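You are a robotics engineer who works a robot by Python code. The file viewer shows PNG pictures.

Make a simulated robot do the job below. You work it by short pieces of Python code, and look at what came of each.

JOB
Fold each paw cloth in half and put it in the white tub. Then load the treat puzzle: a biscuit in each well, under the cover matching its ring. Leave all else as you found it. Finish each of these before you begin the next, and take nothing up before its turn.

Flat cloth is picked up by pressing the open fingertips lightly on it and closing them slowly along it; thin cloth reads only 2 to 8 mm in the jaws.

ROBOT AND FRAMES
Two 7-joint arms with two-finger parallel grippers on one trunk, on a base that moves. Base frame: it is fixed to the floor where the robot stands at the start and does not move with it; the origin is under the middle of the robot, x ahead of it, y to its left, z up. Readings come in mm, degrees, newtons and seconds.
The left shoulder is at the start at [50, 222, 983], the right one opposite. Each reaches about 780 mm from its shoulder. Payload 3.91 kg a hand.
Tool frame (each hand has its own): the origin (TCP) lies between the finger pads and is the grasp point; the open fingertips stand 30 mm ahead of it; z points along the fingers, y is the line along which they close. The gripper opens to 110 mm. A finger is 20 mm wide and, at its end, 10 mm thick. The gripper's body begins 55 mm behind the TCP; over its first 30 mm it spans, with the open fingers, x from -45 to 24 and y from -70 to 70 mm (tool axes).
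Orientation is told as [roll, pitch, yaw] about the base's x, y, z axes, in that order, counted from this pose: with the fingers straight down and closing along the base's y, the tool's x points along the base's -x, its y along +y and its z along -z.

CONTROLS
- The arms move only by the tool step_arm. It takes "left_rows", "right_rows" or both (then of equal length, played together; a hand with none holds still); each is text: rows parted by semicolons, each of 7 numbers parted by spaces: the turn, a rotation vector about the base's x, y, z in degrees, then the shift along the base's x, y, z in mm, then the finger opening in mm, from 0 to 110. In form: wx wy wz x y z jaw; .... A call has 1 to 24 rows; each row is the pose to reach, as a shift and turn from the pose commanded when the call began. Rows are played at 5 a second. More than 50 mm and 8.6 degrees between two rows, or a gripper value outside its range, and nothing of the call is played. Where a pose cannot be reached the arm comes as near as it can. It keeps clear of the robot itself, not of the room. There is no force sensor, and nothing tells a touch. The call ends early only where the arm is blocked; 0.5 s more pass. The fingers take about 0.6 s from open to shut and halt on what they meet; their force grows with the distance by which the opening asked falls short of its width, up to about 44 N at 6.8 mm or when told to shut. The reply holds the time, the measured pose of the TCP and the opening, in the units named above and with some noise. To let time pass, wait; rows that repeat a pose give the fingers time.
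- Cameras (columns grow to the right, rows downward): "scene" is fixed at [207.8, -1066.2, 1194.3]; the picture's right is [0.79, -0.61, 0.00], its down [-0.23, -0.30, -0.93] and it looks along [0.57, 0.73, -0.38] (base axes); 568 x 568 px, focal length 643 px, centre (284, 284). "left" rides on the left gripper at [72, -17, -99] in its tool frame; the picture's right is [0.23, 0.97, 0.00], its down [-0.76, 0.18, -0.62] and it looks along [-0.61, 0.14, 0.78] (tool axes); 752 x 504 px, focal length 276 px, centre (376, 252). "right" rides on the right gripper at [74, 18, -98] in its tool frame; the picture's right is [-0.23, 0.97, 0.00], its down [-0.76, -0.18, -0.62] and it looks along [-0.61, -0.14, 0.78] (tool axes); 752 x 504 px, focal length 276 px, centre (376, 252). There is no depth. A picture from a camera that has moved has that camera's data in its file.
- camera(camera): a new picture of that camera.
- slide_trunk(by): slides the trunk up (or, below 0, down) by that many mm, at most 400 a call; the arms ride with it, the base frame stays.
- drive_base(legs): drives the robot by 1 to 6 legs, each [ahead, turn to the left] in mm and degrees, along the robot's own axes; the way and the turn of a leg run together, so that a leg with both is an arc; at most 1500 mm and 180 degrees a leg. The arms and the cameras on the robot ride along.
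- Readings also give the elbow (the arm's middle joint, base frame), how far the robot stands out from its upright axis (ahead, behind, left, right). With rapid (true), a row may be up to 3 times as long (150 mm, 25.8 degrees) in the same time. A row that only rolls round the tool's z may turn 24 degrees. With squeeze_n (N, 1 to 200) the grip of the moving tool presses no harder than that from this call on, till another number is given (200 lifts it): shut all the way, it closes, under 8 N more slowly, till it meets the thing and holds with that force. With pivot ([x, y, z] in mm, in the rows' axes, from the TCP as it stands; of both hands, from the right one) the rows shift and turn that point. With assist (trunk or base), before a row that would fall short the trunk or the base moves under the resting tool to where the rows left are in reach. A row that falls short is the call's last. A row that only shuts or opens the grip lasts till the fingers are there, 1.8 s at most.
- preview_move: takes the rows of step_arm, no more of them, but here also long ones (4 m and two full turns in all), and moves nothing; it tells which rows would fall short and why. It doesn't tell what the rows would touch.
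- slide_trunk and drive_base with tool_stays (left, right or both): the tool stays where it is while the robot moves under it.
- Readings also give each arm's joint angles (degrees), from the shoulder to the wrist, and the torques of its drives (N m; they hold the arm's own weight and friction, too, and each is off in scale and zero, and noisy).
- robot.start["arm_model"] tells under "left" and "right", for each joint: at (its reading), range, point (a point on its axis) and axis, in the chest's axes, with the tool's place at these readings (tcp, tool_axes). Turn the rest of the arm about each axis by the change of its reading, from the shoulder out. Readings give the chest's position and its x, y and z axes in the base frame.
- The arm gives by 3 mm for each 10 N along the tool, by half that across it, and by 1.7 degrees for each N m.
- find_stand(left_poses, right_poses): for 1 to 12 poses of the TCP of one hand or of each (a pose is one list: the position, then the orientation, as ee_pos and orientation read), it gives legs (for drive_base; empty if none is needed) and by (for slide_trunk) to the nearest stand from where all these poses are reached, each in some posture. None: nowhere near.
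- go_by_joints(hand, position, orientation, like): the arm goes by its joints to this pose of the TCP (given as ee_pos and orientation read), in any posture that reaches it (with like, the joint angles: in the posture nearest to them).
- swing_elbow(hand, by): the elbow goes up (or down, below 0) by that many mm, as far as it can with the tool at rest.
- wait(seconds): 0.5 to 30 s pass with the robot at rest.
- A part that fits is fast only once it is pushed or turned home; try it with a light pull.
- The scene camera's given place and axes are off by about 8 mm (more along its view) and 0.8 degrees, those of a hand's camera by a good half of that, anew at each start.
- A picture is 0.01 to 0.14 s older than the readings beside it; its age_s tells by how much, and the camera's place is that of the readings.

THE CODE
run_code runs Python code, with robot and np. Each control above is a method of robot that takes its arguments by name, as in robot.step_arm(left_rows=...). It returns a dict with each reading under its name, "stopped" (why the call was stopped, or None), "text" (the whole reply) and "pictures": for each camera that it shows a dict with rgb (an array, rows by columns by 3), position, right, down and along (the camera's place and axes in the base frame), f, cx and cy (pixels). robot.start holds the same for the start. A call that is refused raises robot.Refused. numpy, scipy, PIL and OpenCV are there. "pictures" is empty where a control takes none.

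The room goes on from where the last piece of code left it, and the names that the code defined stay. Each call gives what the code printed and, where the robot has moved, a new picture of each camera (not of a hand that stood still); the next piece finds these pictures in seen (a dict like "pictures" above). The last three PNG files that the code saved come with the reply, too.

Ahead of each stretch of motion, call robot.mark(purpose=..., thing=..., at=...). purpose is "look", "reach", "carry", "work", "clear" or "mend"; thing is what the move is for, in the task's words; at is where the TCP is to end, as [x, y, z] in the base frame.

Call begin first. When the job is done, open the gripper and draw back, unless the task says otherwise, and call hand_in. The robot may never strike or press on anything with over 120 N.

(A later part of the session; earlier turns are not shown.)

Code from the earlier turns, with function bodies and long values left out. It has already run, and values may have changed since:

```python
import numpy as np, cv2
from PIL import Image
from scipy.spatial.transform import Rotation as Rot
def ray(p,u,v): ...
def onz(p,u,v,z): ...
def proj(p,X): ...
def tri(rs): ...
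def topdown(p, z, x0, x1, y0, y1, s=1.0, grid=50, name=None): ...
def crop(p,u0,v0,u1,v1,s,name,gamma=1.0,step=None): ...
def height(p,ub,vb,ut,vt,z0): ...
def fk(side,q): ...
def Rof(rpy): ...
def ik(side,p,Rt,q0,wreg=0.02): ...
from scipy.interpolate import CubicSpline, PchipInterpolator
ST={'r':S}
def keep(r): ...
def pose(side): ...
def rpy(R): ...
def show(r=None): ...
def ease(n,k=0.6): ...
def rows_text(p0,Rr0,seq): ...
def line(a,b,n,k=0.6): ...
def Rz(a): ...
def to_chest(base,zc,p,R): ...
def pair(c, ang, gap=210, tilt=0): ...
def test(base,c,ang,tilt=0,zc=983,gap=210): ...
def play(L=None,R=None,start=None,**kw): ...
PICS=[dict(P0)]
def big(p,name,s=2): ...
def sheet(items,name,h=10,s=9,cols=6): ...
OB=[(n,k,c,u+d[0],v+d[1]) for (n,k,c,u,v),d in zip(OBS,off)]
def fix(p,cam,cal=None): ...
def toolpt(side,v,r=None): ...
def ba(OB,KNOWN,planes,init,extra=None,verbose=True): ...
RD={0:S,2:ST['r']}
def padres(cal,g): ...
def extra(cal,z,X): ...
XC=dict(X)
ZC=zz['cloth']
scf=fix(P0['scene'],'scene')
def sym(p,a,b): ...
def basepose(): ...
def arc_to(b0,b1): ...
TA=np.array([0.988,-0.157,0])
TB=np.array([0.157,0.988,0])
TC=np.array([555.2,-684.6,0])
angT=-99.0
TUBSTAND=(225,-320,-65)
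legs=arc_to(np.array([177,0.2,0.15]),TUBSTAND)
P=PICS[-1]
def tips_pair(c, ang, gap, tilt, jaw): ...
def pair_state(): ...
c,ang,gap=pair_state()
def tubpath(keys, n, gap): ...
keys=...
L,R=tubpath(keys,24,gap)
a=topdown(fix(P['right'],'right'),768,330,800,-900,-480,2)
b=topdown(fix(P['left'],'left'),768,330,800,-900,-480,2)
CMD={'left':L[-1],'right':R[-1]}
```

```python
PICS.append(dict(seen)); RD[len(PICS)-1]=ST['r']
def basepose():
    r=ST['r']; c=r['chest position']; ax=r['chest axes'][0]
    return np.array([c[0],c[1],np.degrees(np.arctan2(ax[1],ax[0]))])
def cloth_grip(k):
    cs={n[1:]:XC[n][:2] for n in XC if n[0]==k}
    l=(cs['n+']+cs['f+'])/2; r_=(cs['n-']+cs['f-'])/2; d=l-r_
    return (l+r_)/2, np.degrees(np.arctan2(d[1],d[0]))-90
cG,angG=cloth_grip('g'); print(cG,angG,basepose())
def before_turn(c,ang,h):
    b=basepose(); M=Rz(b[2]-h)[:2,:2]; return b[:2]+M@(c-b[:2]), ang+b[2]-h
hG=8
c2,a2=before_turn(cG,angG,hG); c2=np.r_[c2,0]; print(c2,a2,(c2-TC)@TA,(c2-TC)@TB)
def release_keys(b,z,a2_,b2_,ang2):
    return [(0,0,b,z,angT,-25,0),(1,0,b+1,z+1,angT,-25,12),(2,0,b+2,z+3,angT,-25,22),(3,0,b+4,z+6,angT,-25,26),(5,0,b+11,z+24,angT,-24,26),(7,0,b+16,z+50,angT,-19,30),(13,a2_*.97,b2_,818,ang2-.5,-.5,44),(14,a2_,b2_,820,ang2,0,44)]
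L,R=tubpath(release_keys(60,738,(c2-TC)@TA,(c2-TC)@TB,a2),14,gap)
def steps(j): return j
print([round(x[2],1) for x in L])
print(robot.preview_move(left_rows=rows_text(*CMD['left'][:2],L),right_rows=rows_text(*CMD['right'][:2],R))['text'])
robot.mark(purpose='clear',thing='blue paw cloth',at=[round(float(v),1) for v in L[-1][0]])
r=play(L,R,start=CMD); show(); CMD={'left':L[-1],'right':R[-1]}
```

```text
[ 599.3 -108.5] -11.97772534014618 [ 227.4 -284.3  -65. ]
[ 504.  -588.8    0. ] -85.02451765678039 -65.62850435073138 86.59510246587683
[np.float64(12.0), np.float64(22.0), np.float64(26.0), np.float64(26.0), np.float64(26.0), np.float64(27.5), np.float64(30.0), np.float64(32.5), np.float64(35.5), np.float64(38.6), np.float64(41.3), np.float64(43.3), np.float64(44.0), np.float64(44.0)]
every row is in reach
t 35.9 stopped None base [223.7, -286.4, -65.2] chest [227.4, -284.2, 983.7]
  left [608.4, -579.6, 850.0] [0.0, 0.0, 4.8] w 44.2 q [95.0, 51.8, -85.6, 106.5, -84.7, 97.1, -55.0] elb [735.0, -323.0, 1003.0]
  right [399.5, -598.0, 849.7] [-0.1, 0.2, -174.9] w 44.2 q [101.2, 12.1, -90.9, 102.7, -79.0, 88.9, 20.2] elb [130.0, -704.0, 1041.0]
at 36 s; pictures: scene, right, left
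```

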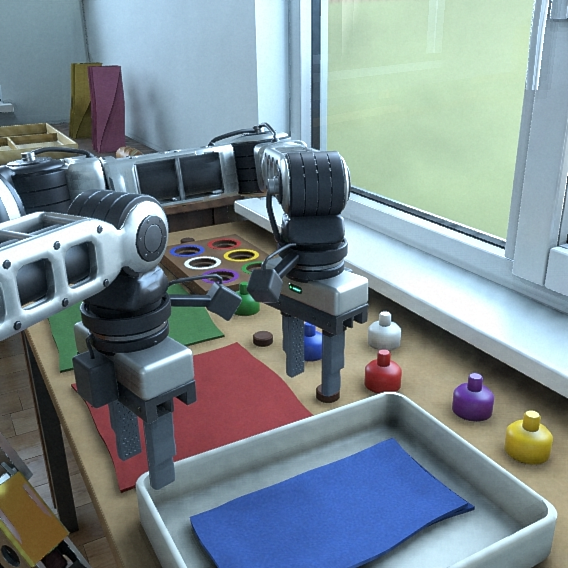

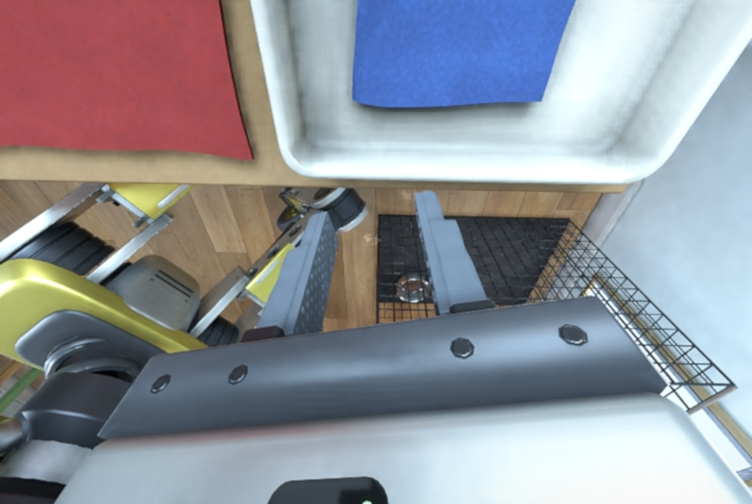

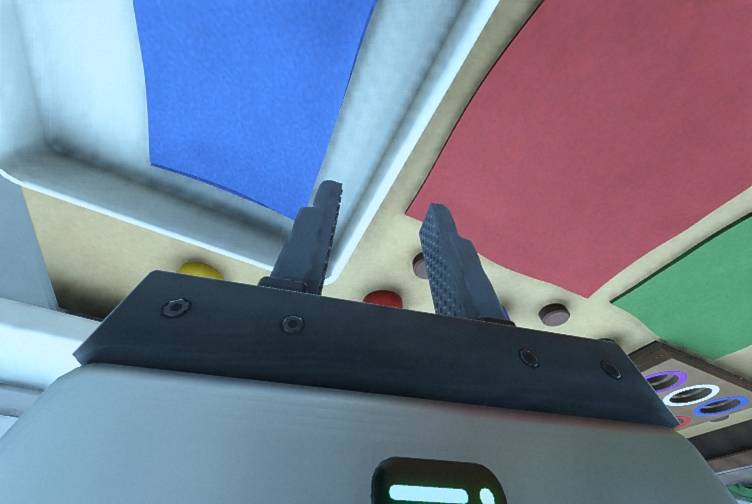

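```python
PICS.append(dict(seen)); P=PICS[-1]; RD[len(PICS)-1]=ST['r']
def ab(p): return np.array([(p-TC)@TA,(p-TC)@TB])
pr=fix(P['right'],'right'); plf=fix(P['left'],'left')
print('blue',[ab(onz(pr,*x,732)) for x in [(354,100),(542,101)]],[ab(onz(plf,*x,732)) for x in [(151,164),(295,218)]],[ab(onz(scf,*x,732)) for x in [(191,517),(394,438),(474,504)]])
print('crate',onz(pr,378,215,0),height(pr,570,219,734,388,0),'wall',onz(pr,603,195,0),onz(pr,583,232,0))
robot.mark(purpose='reach',thing='green paw cloth',at=[621,-6,752])
r=keep(robot.drive_base(legs=[[0,73]])); show()
```

```text
blue [array([-126.6,   77. ]), array([-124.7,  -51.9])] [array([128. , -47.8]), array([124.3,  69.2])] [array([-124.3,   79. ]), array([131.9,  83.1]), array([133.4, -46.2])]
crate [ -85.4 -530.3    0. ] (array([ -205.3, -1284. ,     0. ]), np.float64(661.4141536417715)) wall [ -111.9 -1374.5     0. ] [ -277.9 -1354.9     0. ]
t 39.5 stopped None base [231.4, -284.7, 9.2] chest [227.5, -284.3, 983.7]
  left [615.0, 2.8, 850.0] [-0.1, 0.1, 79.1] w 44.2 q [94.9, 51.8, -85.5, 106.5, -84.7, 97.0, -55.1] elb [401.0, 194.0, 1002.0]
  right [575.7, -203.1, 850.5] [-0.1, 0.1, -100.6] w 44.2 q [101.3, 12.0, -90.8, 102.6, -78.9, 89.0, 20.3] elb [605.0, -491.0, 1041.0]
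at 40 s; pictures: scene, right, left
```

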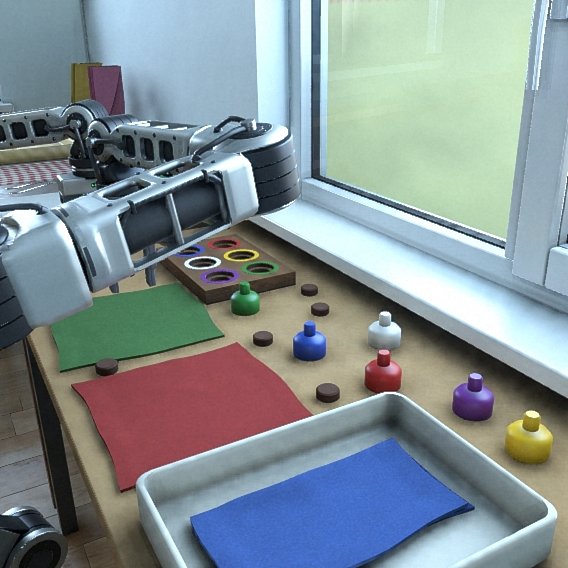

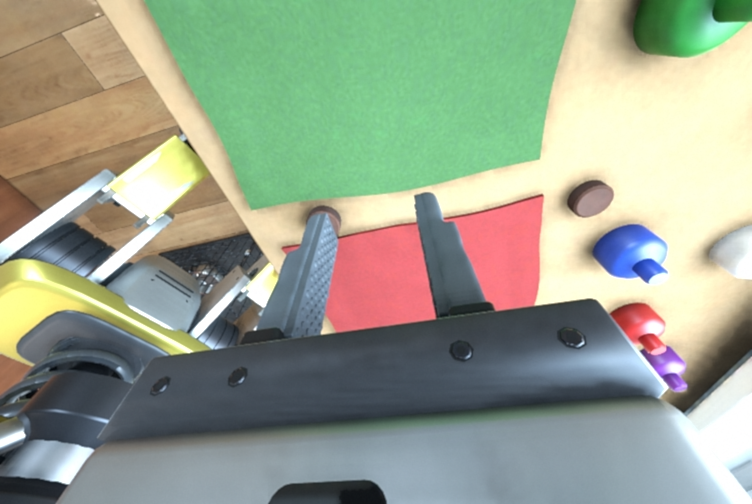

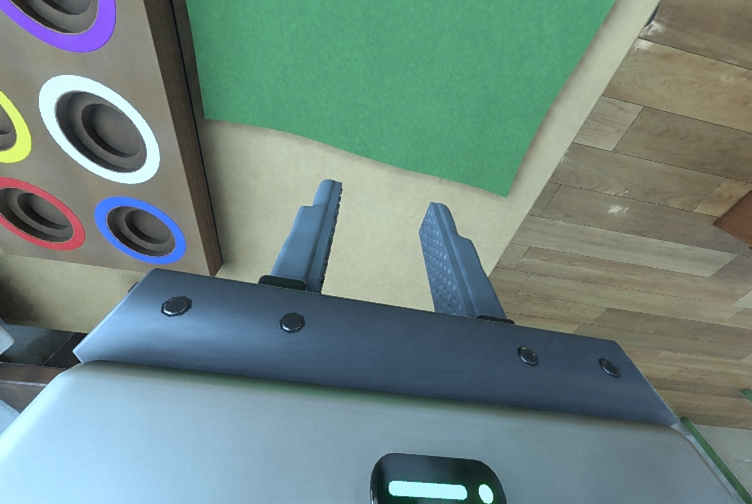

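```python
PICS.append(dict(seen)); P=PICS[-1]; k=len(PICS)-1; RD[k]=ST['r']
new=[(n,k,c,*proj(fix(P[c],c),XC[n])) for n,c in [('gn-','right'),('gf-','right'),('rf+','right'),('rn+','right'),('gn+','left'),('gf+','left')]]
sheet([(f'{n} {u:.1f} {v:.1f}',PICS[k][c],(u,v)) for (n,k,c,u,v) in new],'sheet.png',s=12)
a=topdown(fix(P['right'],'right'),ZC,400,800,-300,80,2); b=topdown(fix(P['left'],'left'),ZC,400,800,-300,80,2); c=topdown(scf,ZC,400,800,-300,80,2)
m=int((80+108)*2); Image.fromarray(np.hstack([np.hstack([b[:,:m],a[:,m:]]),c])).save('top.png')
```

```text
at 40 s; pictures: sheet.png, top.png
```

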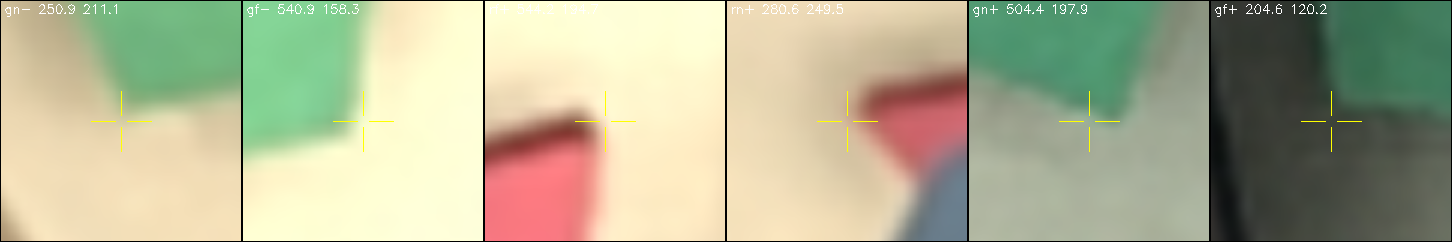

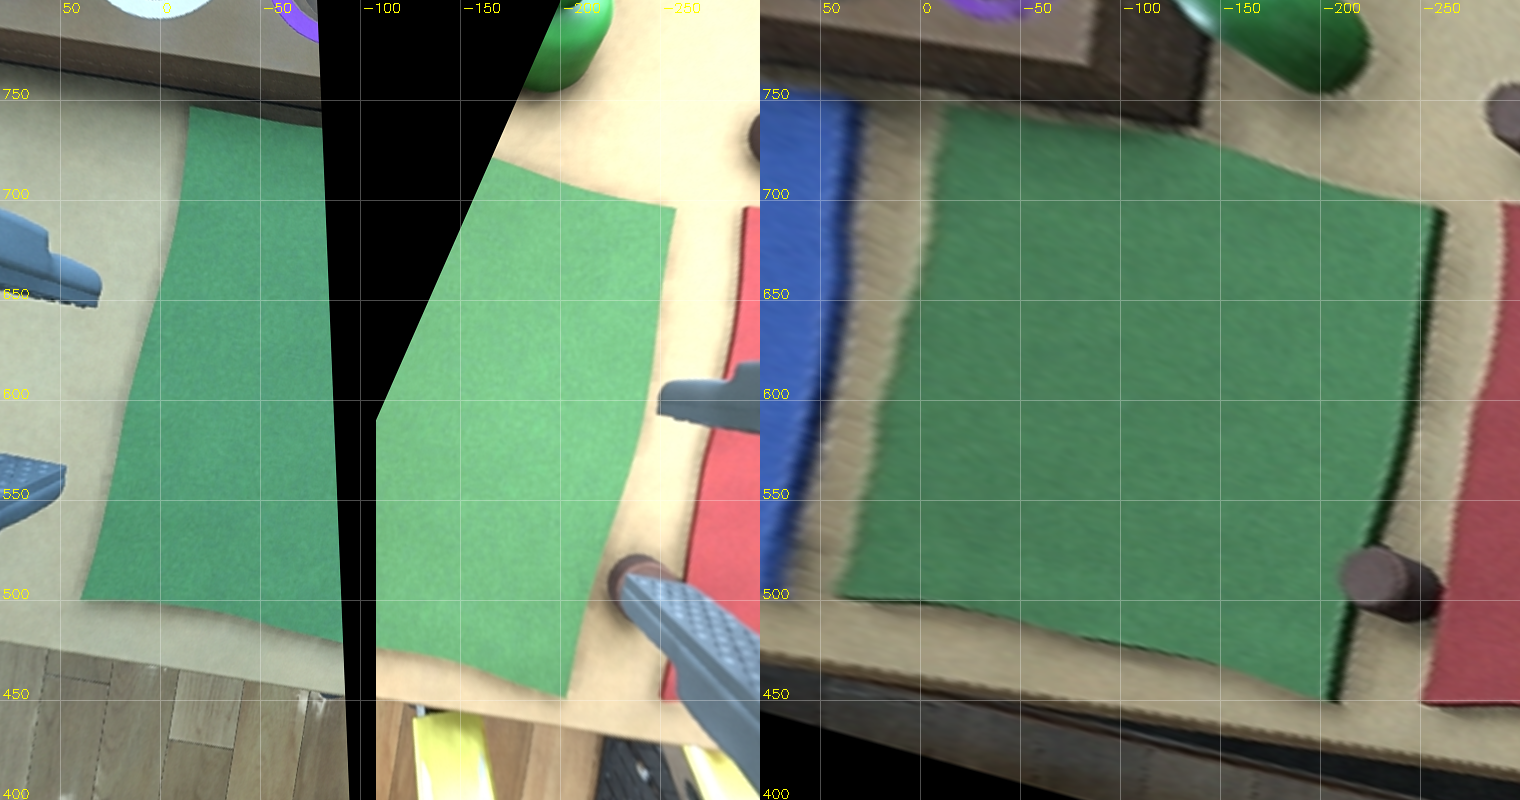

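```python
for (n,k,c,u,v),d in zip(new,[(0.4,-.8),(-.8,1.3),(-.6,1.3),(1,-.7),(2.8,.4),(.5,-1.2)]): OB.append((n,k,c,u+d[0],v+d[1]))
def pinch(c,ang,name,n=8):
    (pl,Rl),(pr,Rr)=pair((*c,752),ang,210)
    robot.mark(purpose='reach',thing=name,at=[round(float(v),1) for v in pl])
    out=[]
    for s,(p,Q) in (('left',(pl,Rl)),('right',(pr,Rr))):
        p0,Q0,_=pose(s); w=Rot.from_matrix(Q@Q0.T).as_rotvec(); seq=[]
        for i,e in enumerate(ease(n,1.0)):
            h=min(1,ease(n-2,1.0)[min(i,n-3)])
            q=p0+(p-p0)*[h,h,e]; seq.append((q,Rot.from_rotvec(w*h).as_matrix()@Q0,44))
        out.append(seq)
    r=play(*out); cmd={'left':out[0][-1],'right':out[1][-1]}
    print('touch',r['left_ee_pos'],r['right_ee_pos'],pl,pr)
    if r['stopped'] or min(r['left_ee_pos'][2],r['right_ee_pos'][2])<753: return cmd,False
    robot.mark(purpose='work',thing=name,at=[round(float(v),1) for v in pl])
    js=list(np.linspace(40,0,11))
    L=[(pl,Rl,j) for j in js]; R=[(pr,Rr,j) for j in js]
    r=play(L,R,start=cmd); cmd={'left':L[-1],'right':R[-1]}
    print('pinch',r['left_gripper_width'],r['right_gripper_width'])
    return cmd, min(r['left_gripper_width'],r['right_gripper_width'])>2
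def lift(cmd,name,dz=183,n=11):
    up=np.array([0,0,dz*1.0])
    L=line(cmd['left'],(cmd['left'][0]+up,cmd['left'][1],0),n,0.9); R=line(cmd['right'],(cmd['right'][0]+up,cmd['right'][1],0),n,0.9)
    pv=robot.preview_move(left_rows=rows_text(*cmd['left'][:2],L),right_rows=rows_text(*cmd['right'][:2],R))['text']; print(pv)
    if not pv.startswith('every'): return cmd
    robot.mark(purpose='work',thing=name,at=[round(float(v),1) for v in L[-1][0]])
    play(L,R,start=cmd); return {'left':L[-1],'right':R[-1]}
CMD,ok=pinch(np.array([598.5,-111.]),-11.8,'green paw cloth')
if ok: CMD=lift(CMD,'green paw cloth')
show()
```

```text
touch [619.9, -8.6, 753.8] [577.1, -214.0, 754.0] [620.   -8.2 752. ] [ 577.  -213.8  752. ]
pinch 4.2 4.2
every row is in reach
t 48.7 stopped None base [231.4, -284.7, 9.2] chest [227.5, -284.2, 982.9]
  left [619.8, -8.2, 935.1] [-0.1, 0.0, 78.1] w 4.2 q [106.9, 47.0, -85.3, 100.0, -75.4, 104.5, -55.8] elb [413.0, 178.0, 1048.0]
  right [576.9, -213.4, 935.0] [0.1, 0.1, -101.9] w 4.2 q [109.0, 13.1, -83.5, 98.8, -70.0, 97.4, 19.2] elb [594.0, -498.0, 1081.0]
at 49 s; pictures: scene, right, left
```

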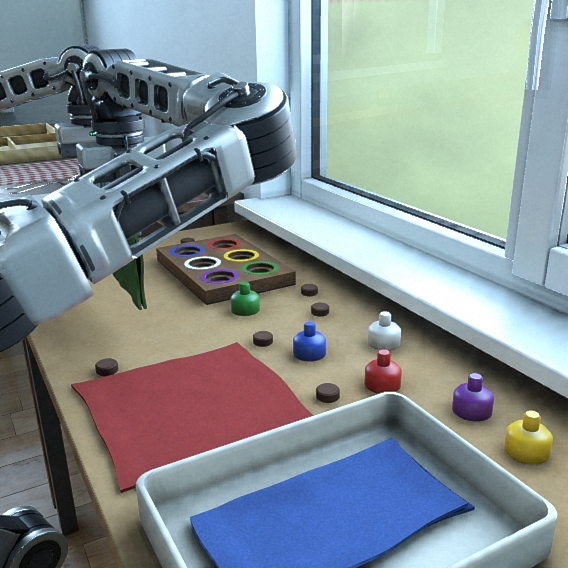

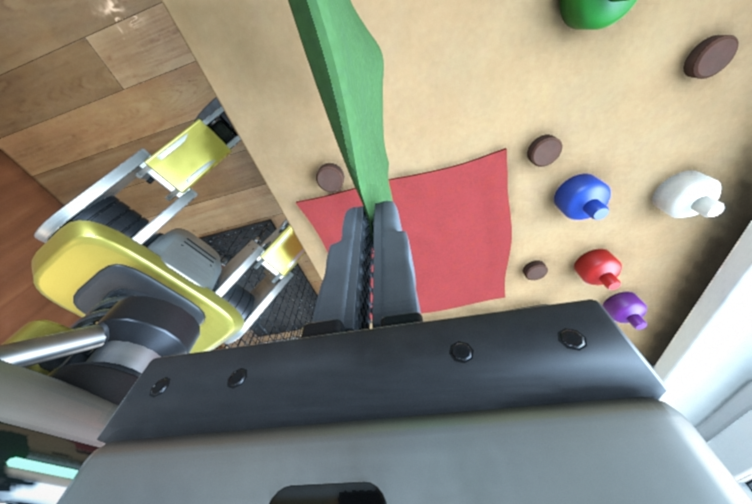

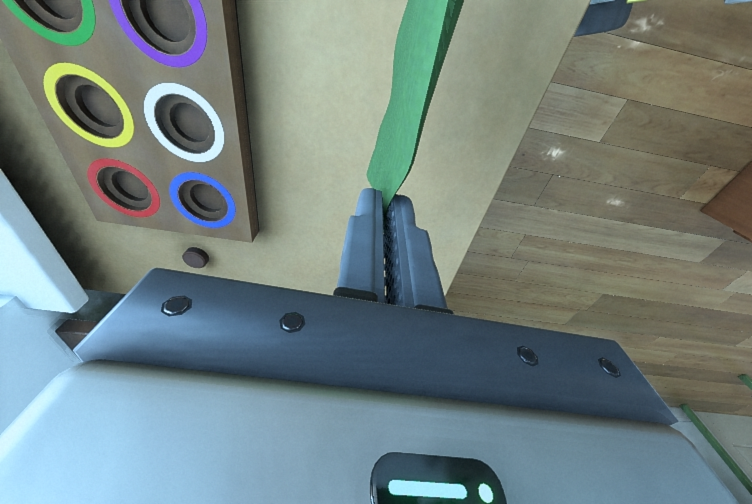

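```python
PICS.append(dict(seen)); RD[len(PICS)-1]=ST['r']
robot.mark(purpose='carry',thing='green paw cloth',at=[668,-644,773])
r=keep(robot.drive_base(legs=[[0,-74.5]])); show()
def lay(sh,zs,name,go=True):
    c,ang,gap=pair_state(); a0,b0=ab(c); print(c,ang,gap,a0,b0)
    keys=[(0,a0,b0,c[2],ang,0,0),(1,a0*.95,b0-7,c[2],ang+(angT-ang)*.06,-.7,0),(7,a0*.03,-42+sh,894,angT+(ang-angT)*.03,-11,0),(10,0,-67+sh,865,angT,-14,0),(13,0,-56+sh,838,angT,-15,0),(16,0,-22+sh,812+zs*.4,angT,-17,0),(18,0,-5+sh,798+zs*.7,angT,-18,0),(24,0,60+sh,738+zs,angT,-25,0)]
    L,R=tubpath(keys,24,gap)
    pv=robot.preview_move(left_rows=rows_text(*pose('left')[:2],L),right_rows=rows_text(*pose('right')[:2],R))['text']; print(pv)
    if not(go and pv.startswith('every')): return None,gap
    robot.mark(purpose='carry',thing=name,at=[round(float(v),1) for v in L[-1][0]])
    play(L,R); show(); return {'left':L[-1],'right':R[-1]},gap
if not r['stopped']:
    CMD,gap=lay(-15,8,'green paw cloth')
```

```text
t 53.0 stopped None base [228.3, -286.2, -65.6] chest [227.5, -284.2, 982.9]
  left [597.5, -589.9, 934.9] [-0.1, 0.0, 3.5] w 4.2 q [106.8, 47.0, -85.2, 99.9, -75.4, 104.5, -55.8] elb [722.0, -341.0, 1047.0]
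  right [388.0, -603.0, 934.6] [0.1, 0.2, -176.6] w 4.2 q [108.9, 13.3, -83.5, 98.9, -70.1, 97.3, 19.2] elb [117.0, -695.0, 1080.0]
[ 492.8 -596.5  904.8] -86.42187417044313 209.80475756524615 -75.47767853981446 77.24768093126009
every row is in reach
t 58.8 stopped None base [228.2, -286.2, -65.6] chest [227.5, -284.3, 982.0]
  left [667.5, -643.9, 773.4] [-24.9, 0.0, -9.0] w 4.2 q [83.6, 60.1, -88.6, 101.4, -97.6, 62.0, -81.1] elb [744.0, -284.0, 964.0]
  right [460.7, -611.8, 773.3] [24.8, 0.2, 171.2] w 4.2 q [99.2, -8.6, -105.1, 90.2, -99.6, 90.0, 42.4] elb [224.0, -658.0, 1023.0]
at 59 s; pictures: scene, right, left
```

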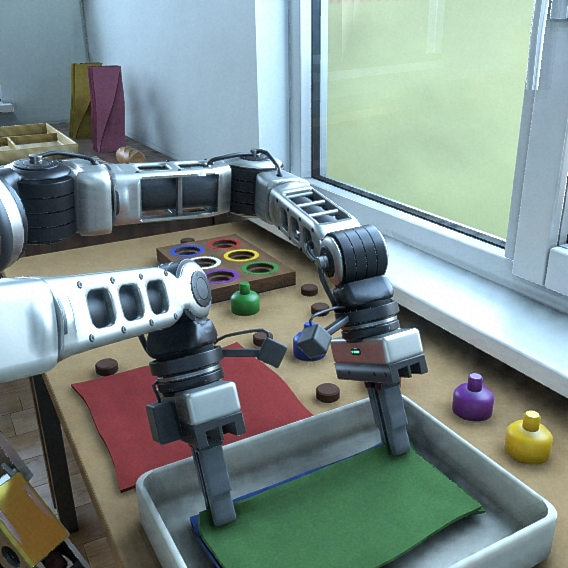

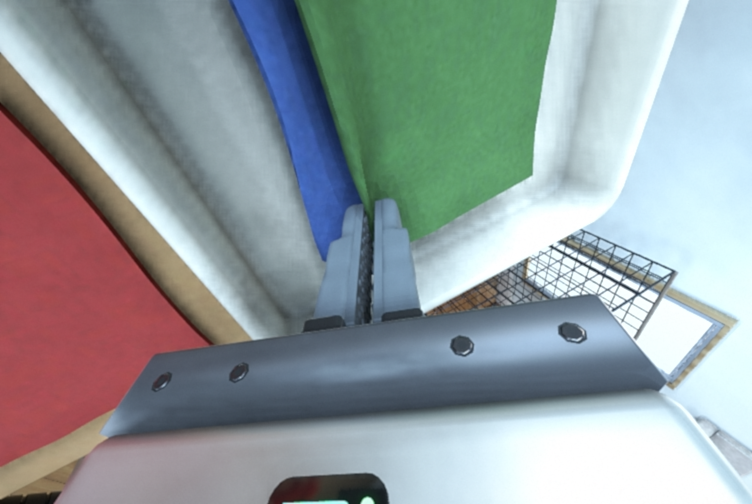

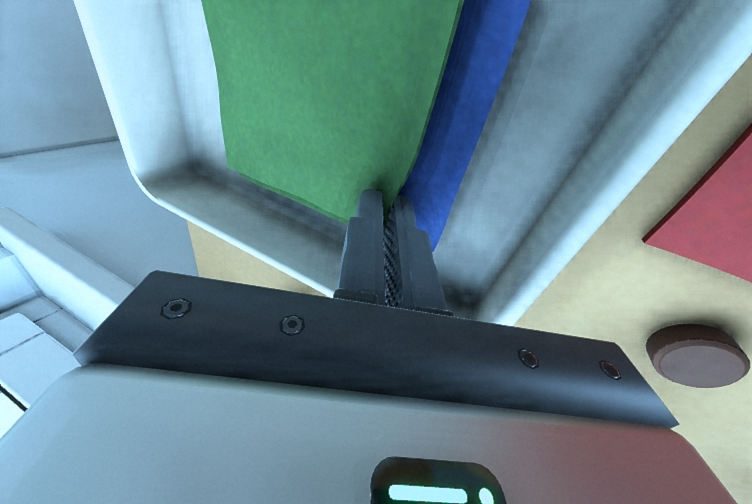

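```python
PICS.append(dict(seen)); RD[len(PICS)-1]=ST['r']
XC['rf-']=onz(fix(PICS[6]['left'],'left'),444.5,131.5,ZC); print(XC['rf-'])
cR,angR=cloth_grip('r'); print(cR,angR)
hR=-25
test((227.5,-284.3,hR),(*cR,752),angR); test((227.5,-284.3,hR),(*cR,935),angR)
c2,a2=before_turn(cR,angR,hR); c2=np.r_[c2,0]; print(c2,a2,ab(c2))
L,R=tubpath(release_keys(45,746,*ab(c2),a2),15,gap)
pv=robot.preview_move(left_rows=rows_text(*CMD['left'][:2],L),right_rows=rows_text(*CMD['right'][:2],R))['text'];print(pv)
for l,r_ in zip(L,R): print(l[0],r_[0],round(l[2],1))
```

```text
[ 655.3 -540.9  724.7]
[ 552.7 -395.5] -9.311961081655411
   left [ 313.3  137.7 -231. ] [  75.2   45.9  -83.6  131.  -100.6   93.4    9.9] 0.0 elb [264.7 422.  -54.5]
   right [ 370.1  -64.4 -231. ] [ 78.6  28.7 -85.5 112.4 -99.6  92.8 -22.6] 0.0 elb [ 315.6 -347.7  -51.8]
   left [313.3 137.7 -48. ] [100.7  42.4 -70.4 123.9 -67.6 107.2  12. ] 0.0 elb [277.3 408.9  49.8]
   right [370.1 -64.4 -48. ] [ 97.3  25.1 -70.6 106.1 -76.8 109.5 -21.3] 0.0 elb [ 324.4 -331.3   41.8]
[ 403.  -579.8    0. ] -49.722903584579825 [-166.8   79.7]
every row is in reach
[ 668.  -643.1  774.1] [ 460.8 -610.3  774.1] 11.3
[ 668.1 -642.2  775.9] [ 460.9 -609.4  775.9] 21.1
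[ 668.4 -640.6  778.4] [ 461.2 -607.7  778.4] 25.8
[ 668.8 -637.8  784.2] [ 461.6 -605.   784.2] 26.0
[ 669.4 -634.6  793.8] [ 462.1 -601.8  793.8] 26.0
[ 669.7 -632.5  805.6] [ 462.5 -599.7  805.6] 26.6
[ 669.8 -631.6  819.7] [ 462.6 -598.8  819.7] 28.9
[ 667.6 -628.5  827.4] [ 459.9 -598.6  827.4] 31.1
[ 650.4 -613.4  832.7] [ 440.8 -604.4  832.7] 33.7
[ 619.8 -589.6  837. ] [ 411.6 -615.   837. ] 36.6
[ 580.6 -562.5  840.5] [ 381.  -627.4  840.5] 39.4
[ 539.3 -537.9  843.4] [ 355.1 -638.2  843.4] 41.8
[ 505.1 -520.2  845.9] [ 336.5 -645.1  845.9] 43.4
[ 487.8 -513.   848.2] [ 326.7 -647.4  848.2] 44.0
[ 482.9 -511.9  850. ] [ 322.9 -647.5  850. ] 44.0
at 59 s; pictures: scene
```

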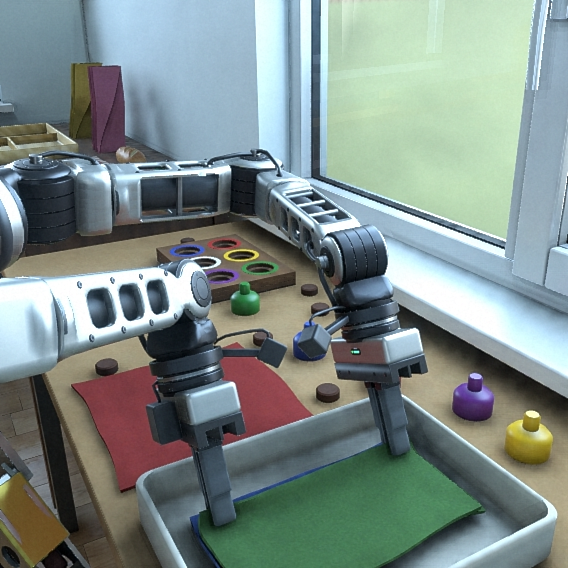

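```python
hR=-15
c2,a2=before_turn(cR,angR,hR); c2=np.r_[c2,0]; A2,B2=ab(c2); b,z=45,746
keys=[(0,0,b,z,angT,-25,0),(1,0,b+1,z+1,angT,-25,12),(2,0,b+2,z+3,angT,-25,22),(3,0,b+4,z+6,angT,-25,26),(5,0,b+11,z+24,angT,-24,26),(7,-4,b+17,z+48,angT+1,-19,32),(11,A2*.55,(b+17+B2)/2,814,angT+(a2-angT)*.55,-8,40),(15,A2*.98,B2,819.5,a2-.7,-.3,44),(16,A2,B2,820,a2,0,44)]
L,R=tubpath(keys,16,gap)
def check(seq,st):
    prev=st; md=mr=0
    for s in seq:
        md=max(md,np.linalg.norm(s[0]-prev[0])); mr=max(mr,np.degrees(Rot.from_matrix(s[1]@prev[1].T).magnitude())); prev=s
    return round(md,1),round(mr,1)
print(check(L,CMD['left']),check(R,CMD['right']))
pv=robot.preview_move(left_rows=rows_text(*CMD['left'][:2],L),right_rows=rows_text(*CMD['right'][:2],R))['text'];print(pv)
if pv.startswith('every'):
    robot.mark(purpose='clear',thing='green paw cloth',at=[round(float(v),1) for v in L[-1][0]])
    r=play(L,R,start=CMD); show()
    if not r['stopped']:
        robot.mark(purpose='reach',thing='red paw cloth',at=[570,-292,752])
        r=keep(robot.drive_base(legs=[[0,round(float(hR-basepose()[2]),1)]])); show()
```

```text
(np.float64(40.8), np.float64(7.1)) (np.float64(38.4), np.float64(7.1))
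every row is in reach
t 62.8 stopped None base [228.2, -286.2, -65.6] chest [227.4, -284.3, 981.6]
  left [439.2, -552.4, 850.1] [-0.1, 0.1, 30.1] w 43.5 q [98.6, 33.2, -86.7, 121.7, -79.8, 92.8, 4.5] elb [690.0, -410.0, 1022.0]
  right [258.4, -658.8, 849.7] [-0.1, -0.3, -149.7] w 43.2 q [101.0, 41.9, -90.2, 120.9, -79.3, 92.2, -16.4] elb [-25.0, -708.0, 1026.0]
t 65.6 stopped None base [230.1, -283.3, -15.9] chest [227.5, -284.3, 981.6]
  left [569.1, -297.6, 849.9] [-0.1, 0.2, 79.6] w 43.5 q [98.5, 33.3, -86.7, 121.8, -79.9, 92.8, 4.5] elb [624.0, -14.0, 1021.0]
  right [532.2, -504.0, 849.6] [-0.1, -0.3, -100.3] w 43.2 q [101.0, 41.8, -90.2, 121.0, -79.3, 92.2, -16.3] elb [386.0, -752.0, 1026.0]
at 66 s; pictures: scene, right, left
```

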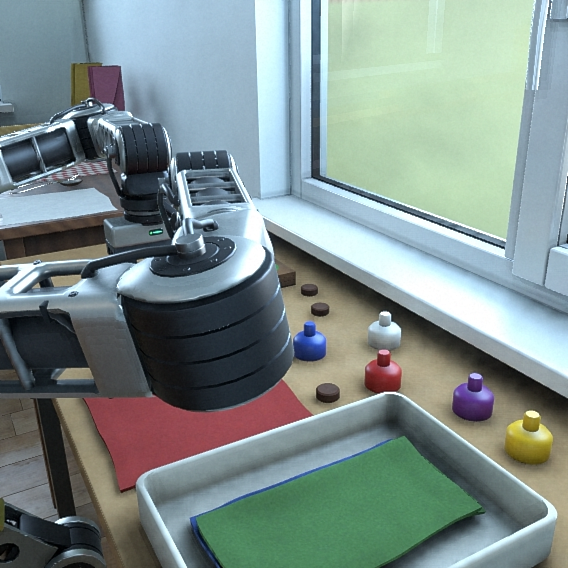

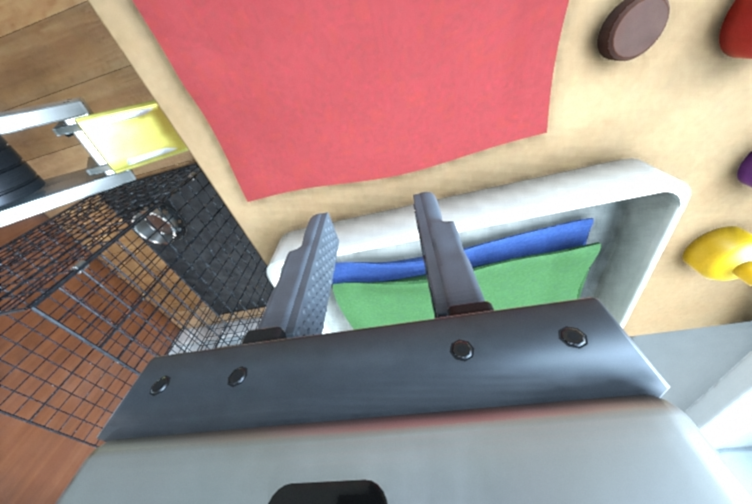

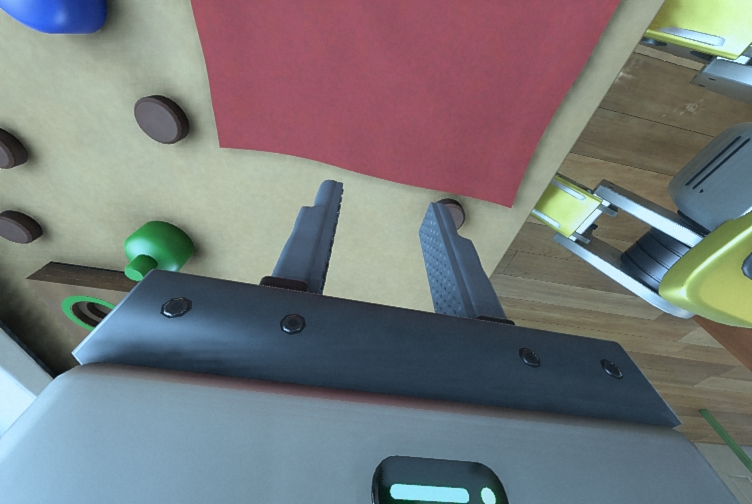

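```python
PICS.append(dict(seen)); P=PICS[-1]; k=len(PICS)-1; RD[k]=ST['r']
m={}
for n,c,u,v in [('rn-','right',248,201),('rf-','right',547.5,132),('rf+','left',219.5,147),('rn+','left',512.3,207.3)]:
    m[n]=onz(fix(P[c],c),u,v,ZC); print(n,m[n],XC[n]); OB.append((n,k,c,u,v))
l=(m['rn+']+m['rf+'])/2; r_=(m['rn-']+m['rf-'])/2; cR2=((l+r_)/2)[:2]; angR2=np.degrees(np.arctan2(*(l-r_)[[1,0]]))-90; print(cR2,angR2)
assert np.linalg.norm(cR2-cR)<3
CMD,ok=pinch(cR2+[0,-1.5],angR2,'red paw cloth')
if ok: CMD=lift(CMD,'red paw cloth')
show()
```

```text
rn- [ 411.1 -496.4  724.7] [ 409.6 -497.1  724.6]
rf- [ 658.6 -539.1  724.7] [ 655.3 -540.9  724.7]
rf+ [ 696.8 -294.   724.7] [ 697.5 -292.6  724.8]
rn+ [ 446.6 -252.9  724.7] [ 448.3 -251.4  724.7]
[ 553.3 -395.6] -8.585026127416242
touch [569.2, -293.0, 753.7] [538.1, -500.8, 754.1] [ 568.9 -293.3  752. ] [ 537.6 -500.9  752. ]
pinch 4.2 4.2
every row is in reach
t 73.8 stopped None base [230.1, -283.3, -15.9] chest [227.4, -284.3, 979.5]
  left [568.9, -292.8, 934.9] [-0.1, 0.2, 81.2] w 4.2 q [107.1, 32.5, -78.6, 116.1, -67.7, 101.3, 4.5] elb [615.0, -15.0, 1060.0]
  right [537.8, -500.4, 935.5] [-0.2, 0.1, -98.5] w 4.2 q [109.4, 38.9, -83.1, 113.3, -68.0, 101.0, -19.9] elb [388.0, -739.0, 1063.0]
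at 74 s; pictures: scene, right, left
```

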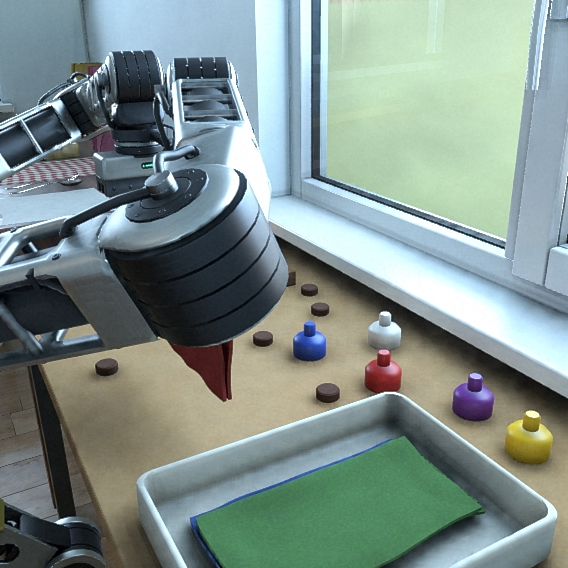

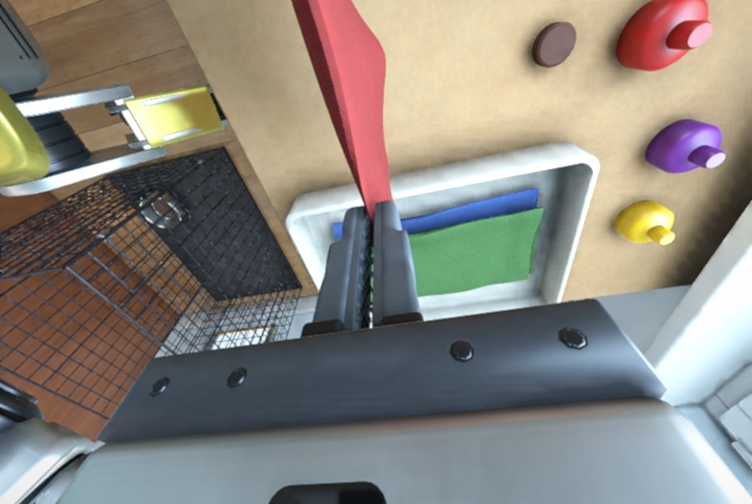

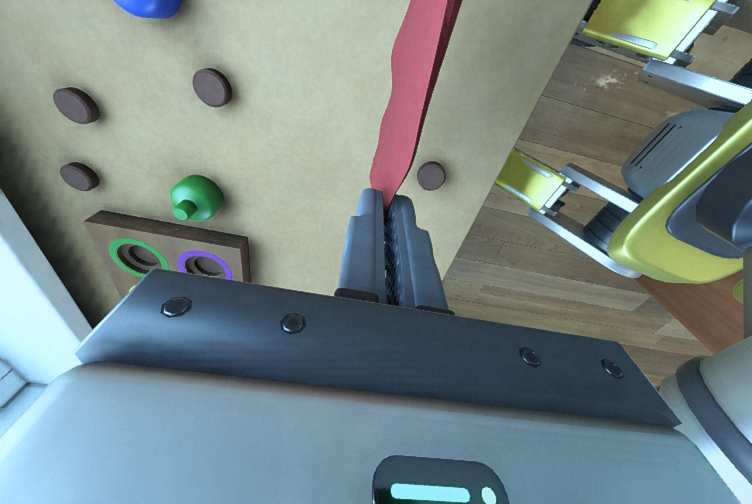

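```python
PICS.append(dict(seen)); P=PICS[-1]; RD[len(PICS)-1]=ST['r']
print('green',[ab(onz(scf,*x,z)) for x,z in [((196,517),741),((405,435),741),((485,508),735)]])
robot.mark(purpose='carry',thing='red paw cloth',at=[666,-656,781])
r=keep(robot.drive_base(legs=[[0,round(float(-65-basepose()[2]),1)]])); show()
assert not r['stopped']
c,ang,gap=pair_state(); a0,b0=ab(c); print(c,ang,gap,a0,b0); sh=-27; zs=16
keys=[(0,a0,b0,c[2],ang,0,0),(1,a0*.975,b0-4,c[2],ang+(angT-ang)*.03,-.4,0),(6,a0*.45,b0*.45+(-50+sh)*.55,903,ang+(angT-ang)*.57,-7,0),(11,a0*.02,-54+sh,893,angT+(ang-angT)*.02,-13,0),(14,0,-65+sh,866,angT,-15,0)]
L,R=tubpath(keys,14,gap); print(check(L,pose('left')),check(R,pose('right')))
pv=robot.preview_move(left_rows=rows_text(*pose('left')[:2],L),right_rows=rows_text(*pose('right')[:2],R))['text']; print(pv)
assert pv.startswith('every')
r=play(L,R); CMD={'left':L[-1],'right':R[-1]}; assert not r['stopped']
keys=[(0,0,-65+sh,866,angT,-15,0),(1,0,-64+sh,858,angT,-15,0),(3,0,-56+sh,838,angT,-15.5,0),(6,0,-22+sh,812+zs*.4,angT,-17,0),(8,0,-5+sh,798+zs*.7,angT,-18,0),(14,0,58+sh,738+zs,angT,-25,0)]
L,R=tubpath(keys,14,gap)
r=play(L,R,start=CMD); CMD={'left':L[-1],'right':R[-1]}; show()
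```

```text
green [array([-123.1,   66.9]), array([138.4,  71.7]), array([136.1, -58.3])]
t 77.2 stopped None base [227.6, -280.3, -64.0] chest [227.6, -284.2, 979.5]
  left [449.0, -544.2, 934.7] [-0.2, 0.2, 33.3] w 4.2 q [107.1, 32.5, -78.6, 116.2, -67.8, 101.2, 4.8] elb [687.0, -393.0, 1060.0]
  right [273.9, -659.5, 935.0] [-0.2, 0.1, -146.7] w 4.2 q [109.4, 38.9, -83.1, 113.4, -68.1, 101.0, -19.7] elb [-4.0, -708.0, 1063.0]
[ 361.4 -601.9  904.9] -56.69309309979671 209.4953375822684 -204.43611200090365 51.32061388943244
(np.float64(38.3), np.float64(5.6)) (np.float64(22.3), np.float64(5.6))
every row is in reach
t 84.5 stopped None base [227.6, -280.3, -64.1] chest [227.5, -284.3, 979.3]
  left [664.7, -658.0, 780.8] [-25.1, -0.1, -9.1] w 4.2 q [82.8, 55.2, -85.3, 97.7, -97.7, 64.5, -81.9] elb [740.0, -297.0, 958.0]
  right [458.7, -625.2, 780.8] [25.0, -0.1, 170.7] w 4.2 q [100.9, -5.8, -105.2, 90.8, -98.2, 90.2, 41.5] elb [221.0, -666.0, 1030.0]
at 84 s; pictures: scene, right, left
```

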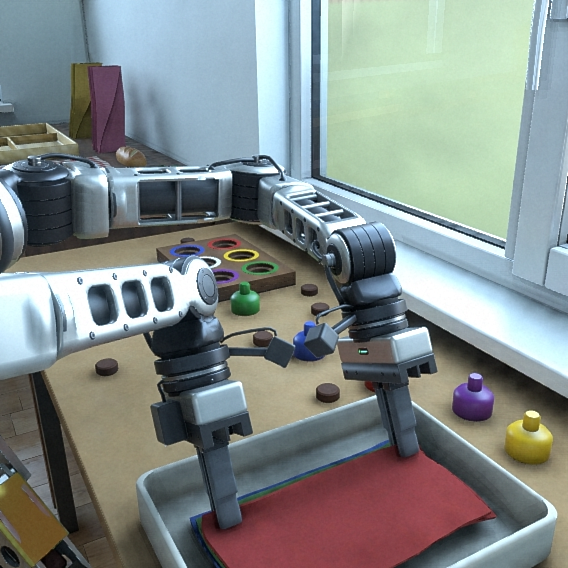

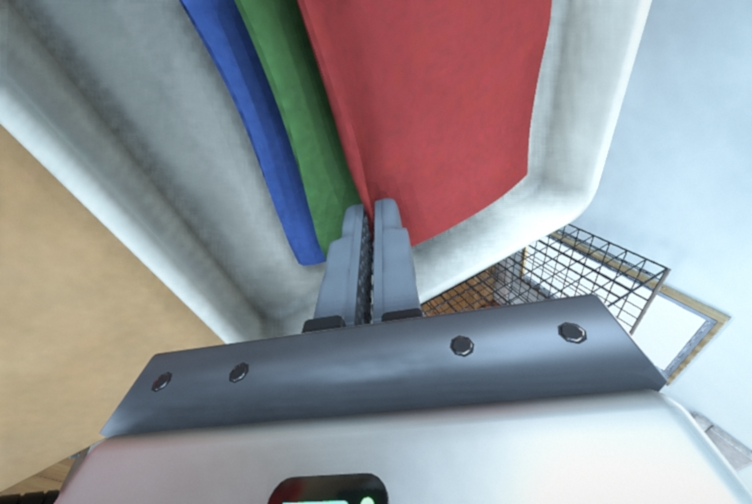

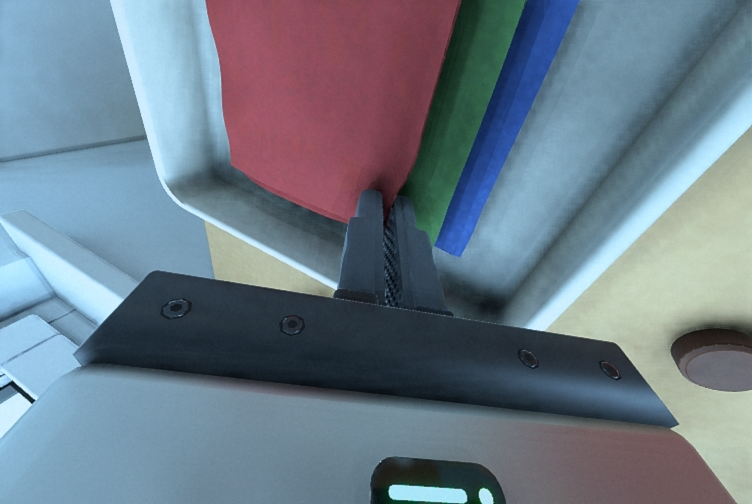

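```python
PICS.append(dict(seen)); RD[len(PICS)-1]=ST['r']; print(len(PICS)-1)
ZT=720.7; ZP=ZT+27
ims=[topdown(fix(PICS[k][c],c),ZP,730,980,-160,220,2.2) for k,c in [(2,'right'),(5,'right'),(9,'left'),(10,'left')]]
Image.fromarray(np.vstack([np.hstack(ims[:2]),np.hstack(ims[2:])])).save('top.png')
ims=[topdown(fix(PICS[k][c],c),ZT+12,660,1060,-800,-140,1.3) for k,c in [(6,'left'),(10,'right'),(13,'right'),(13,'left')]]
Image.fromarray(np.vstack([np.hstack(ims[:2]),np.hstack(ims[2:])])).save('top2.png')
```

```text
14
at 84 s; pictures: top.png, top2.png
```

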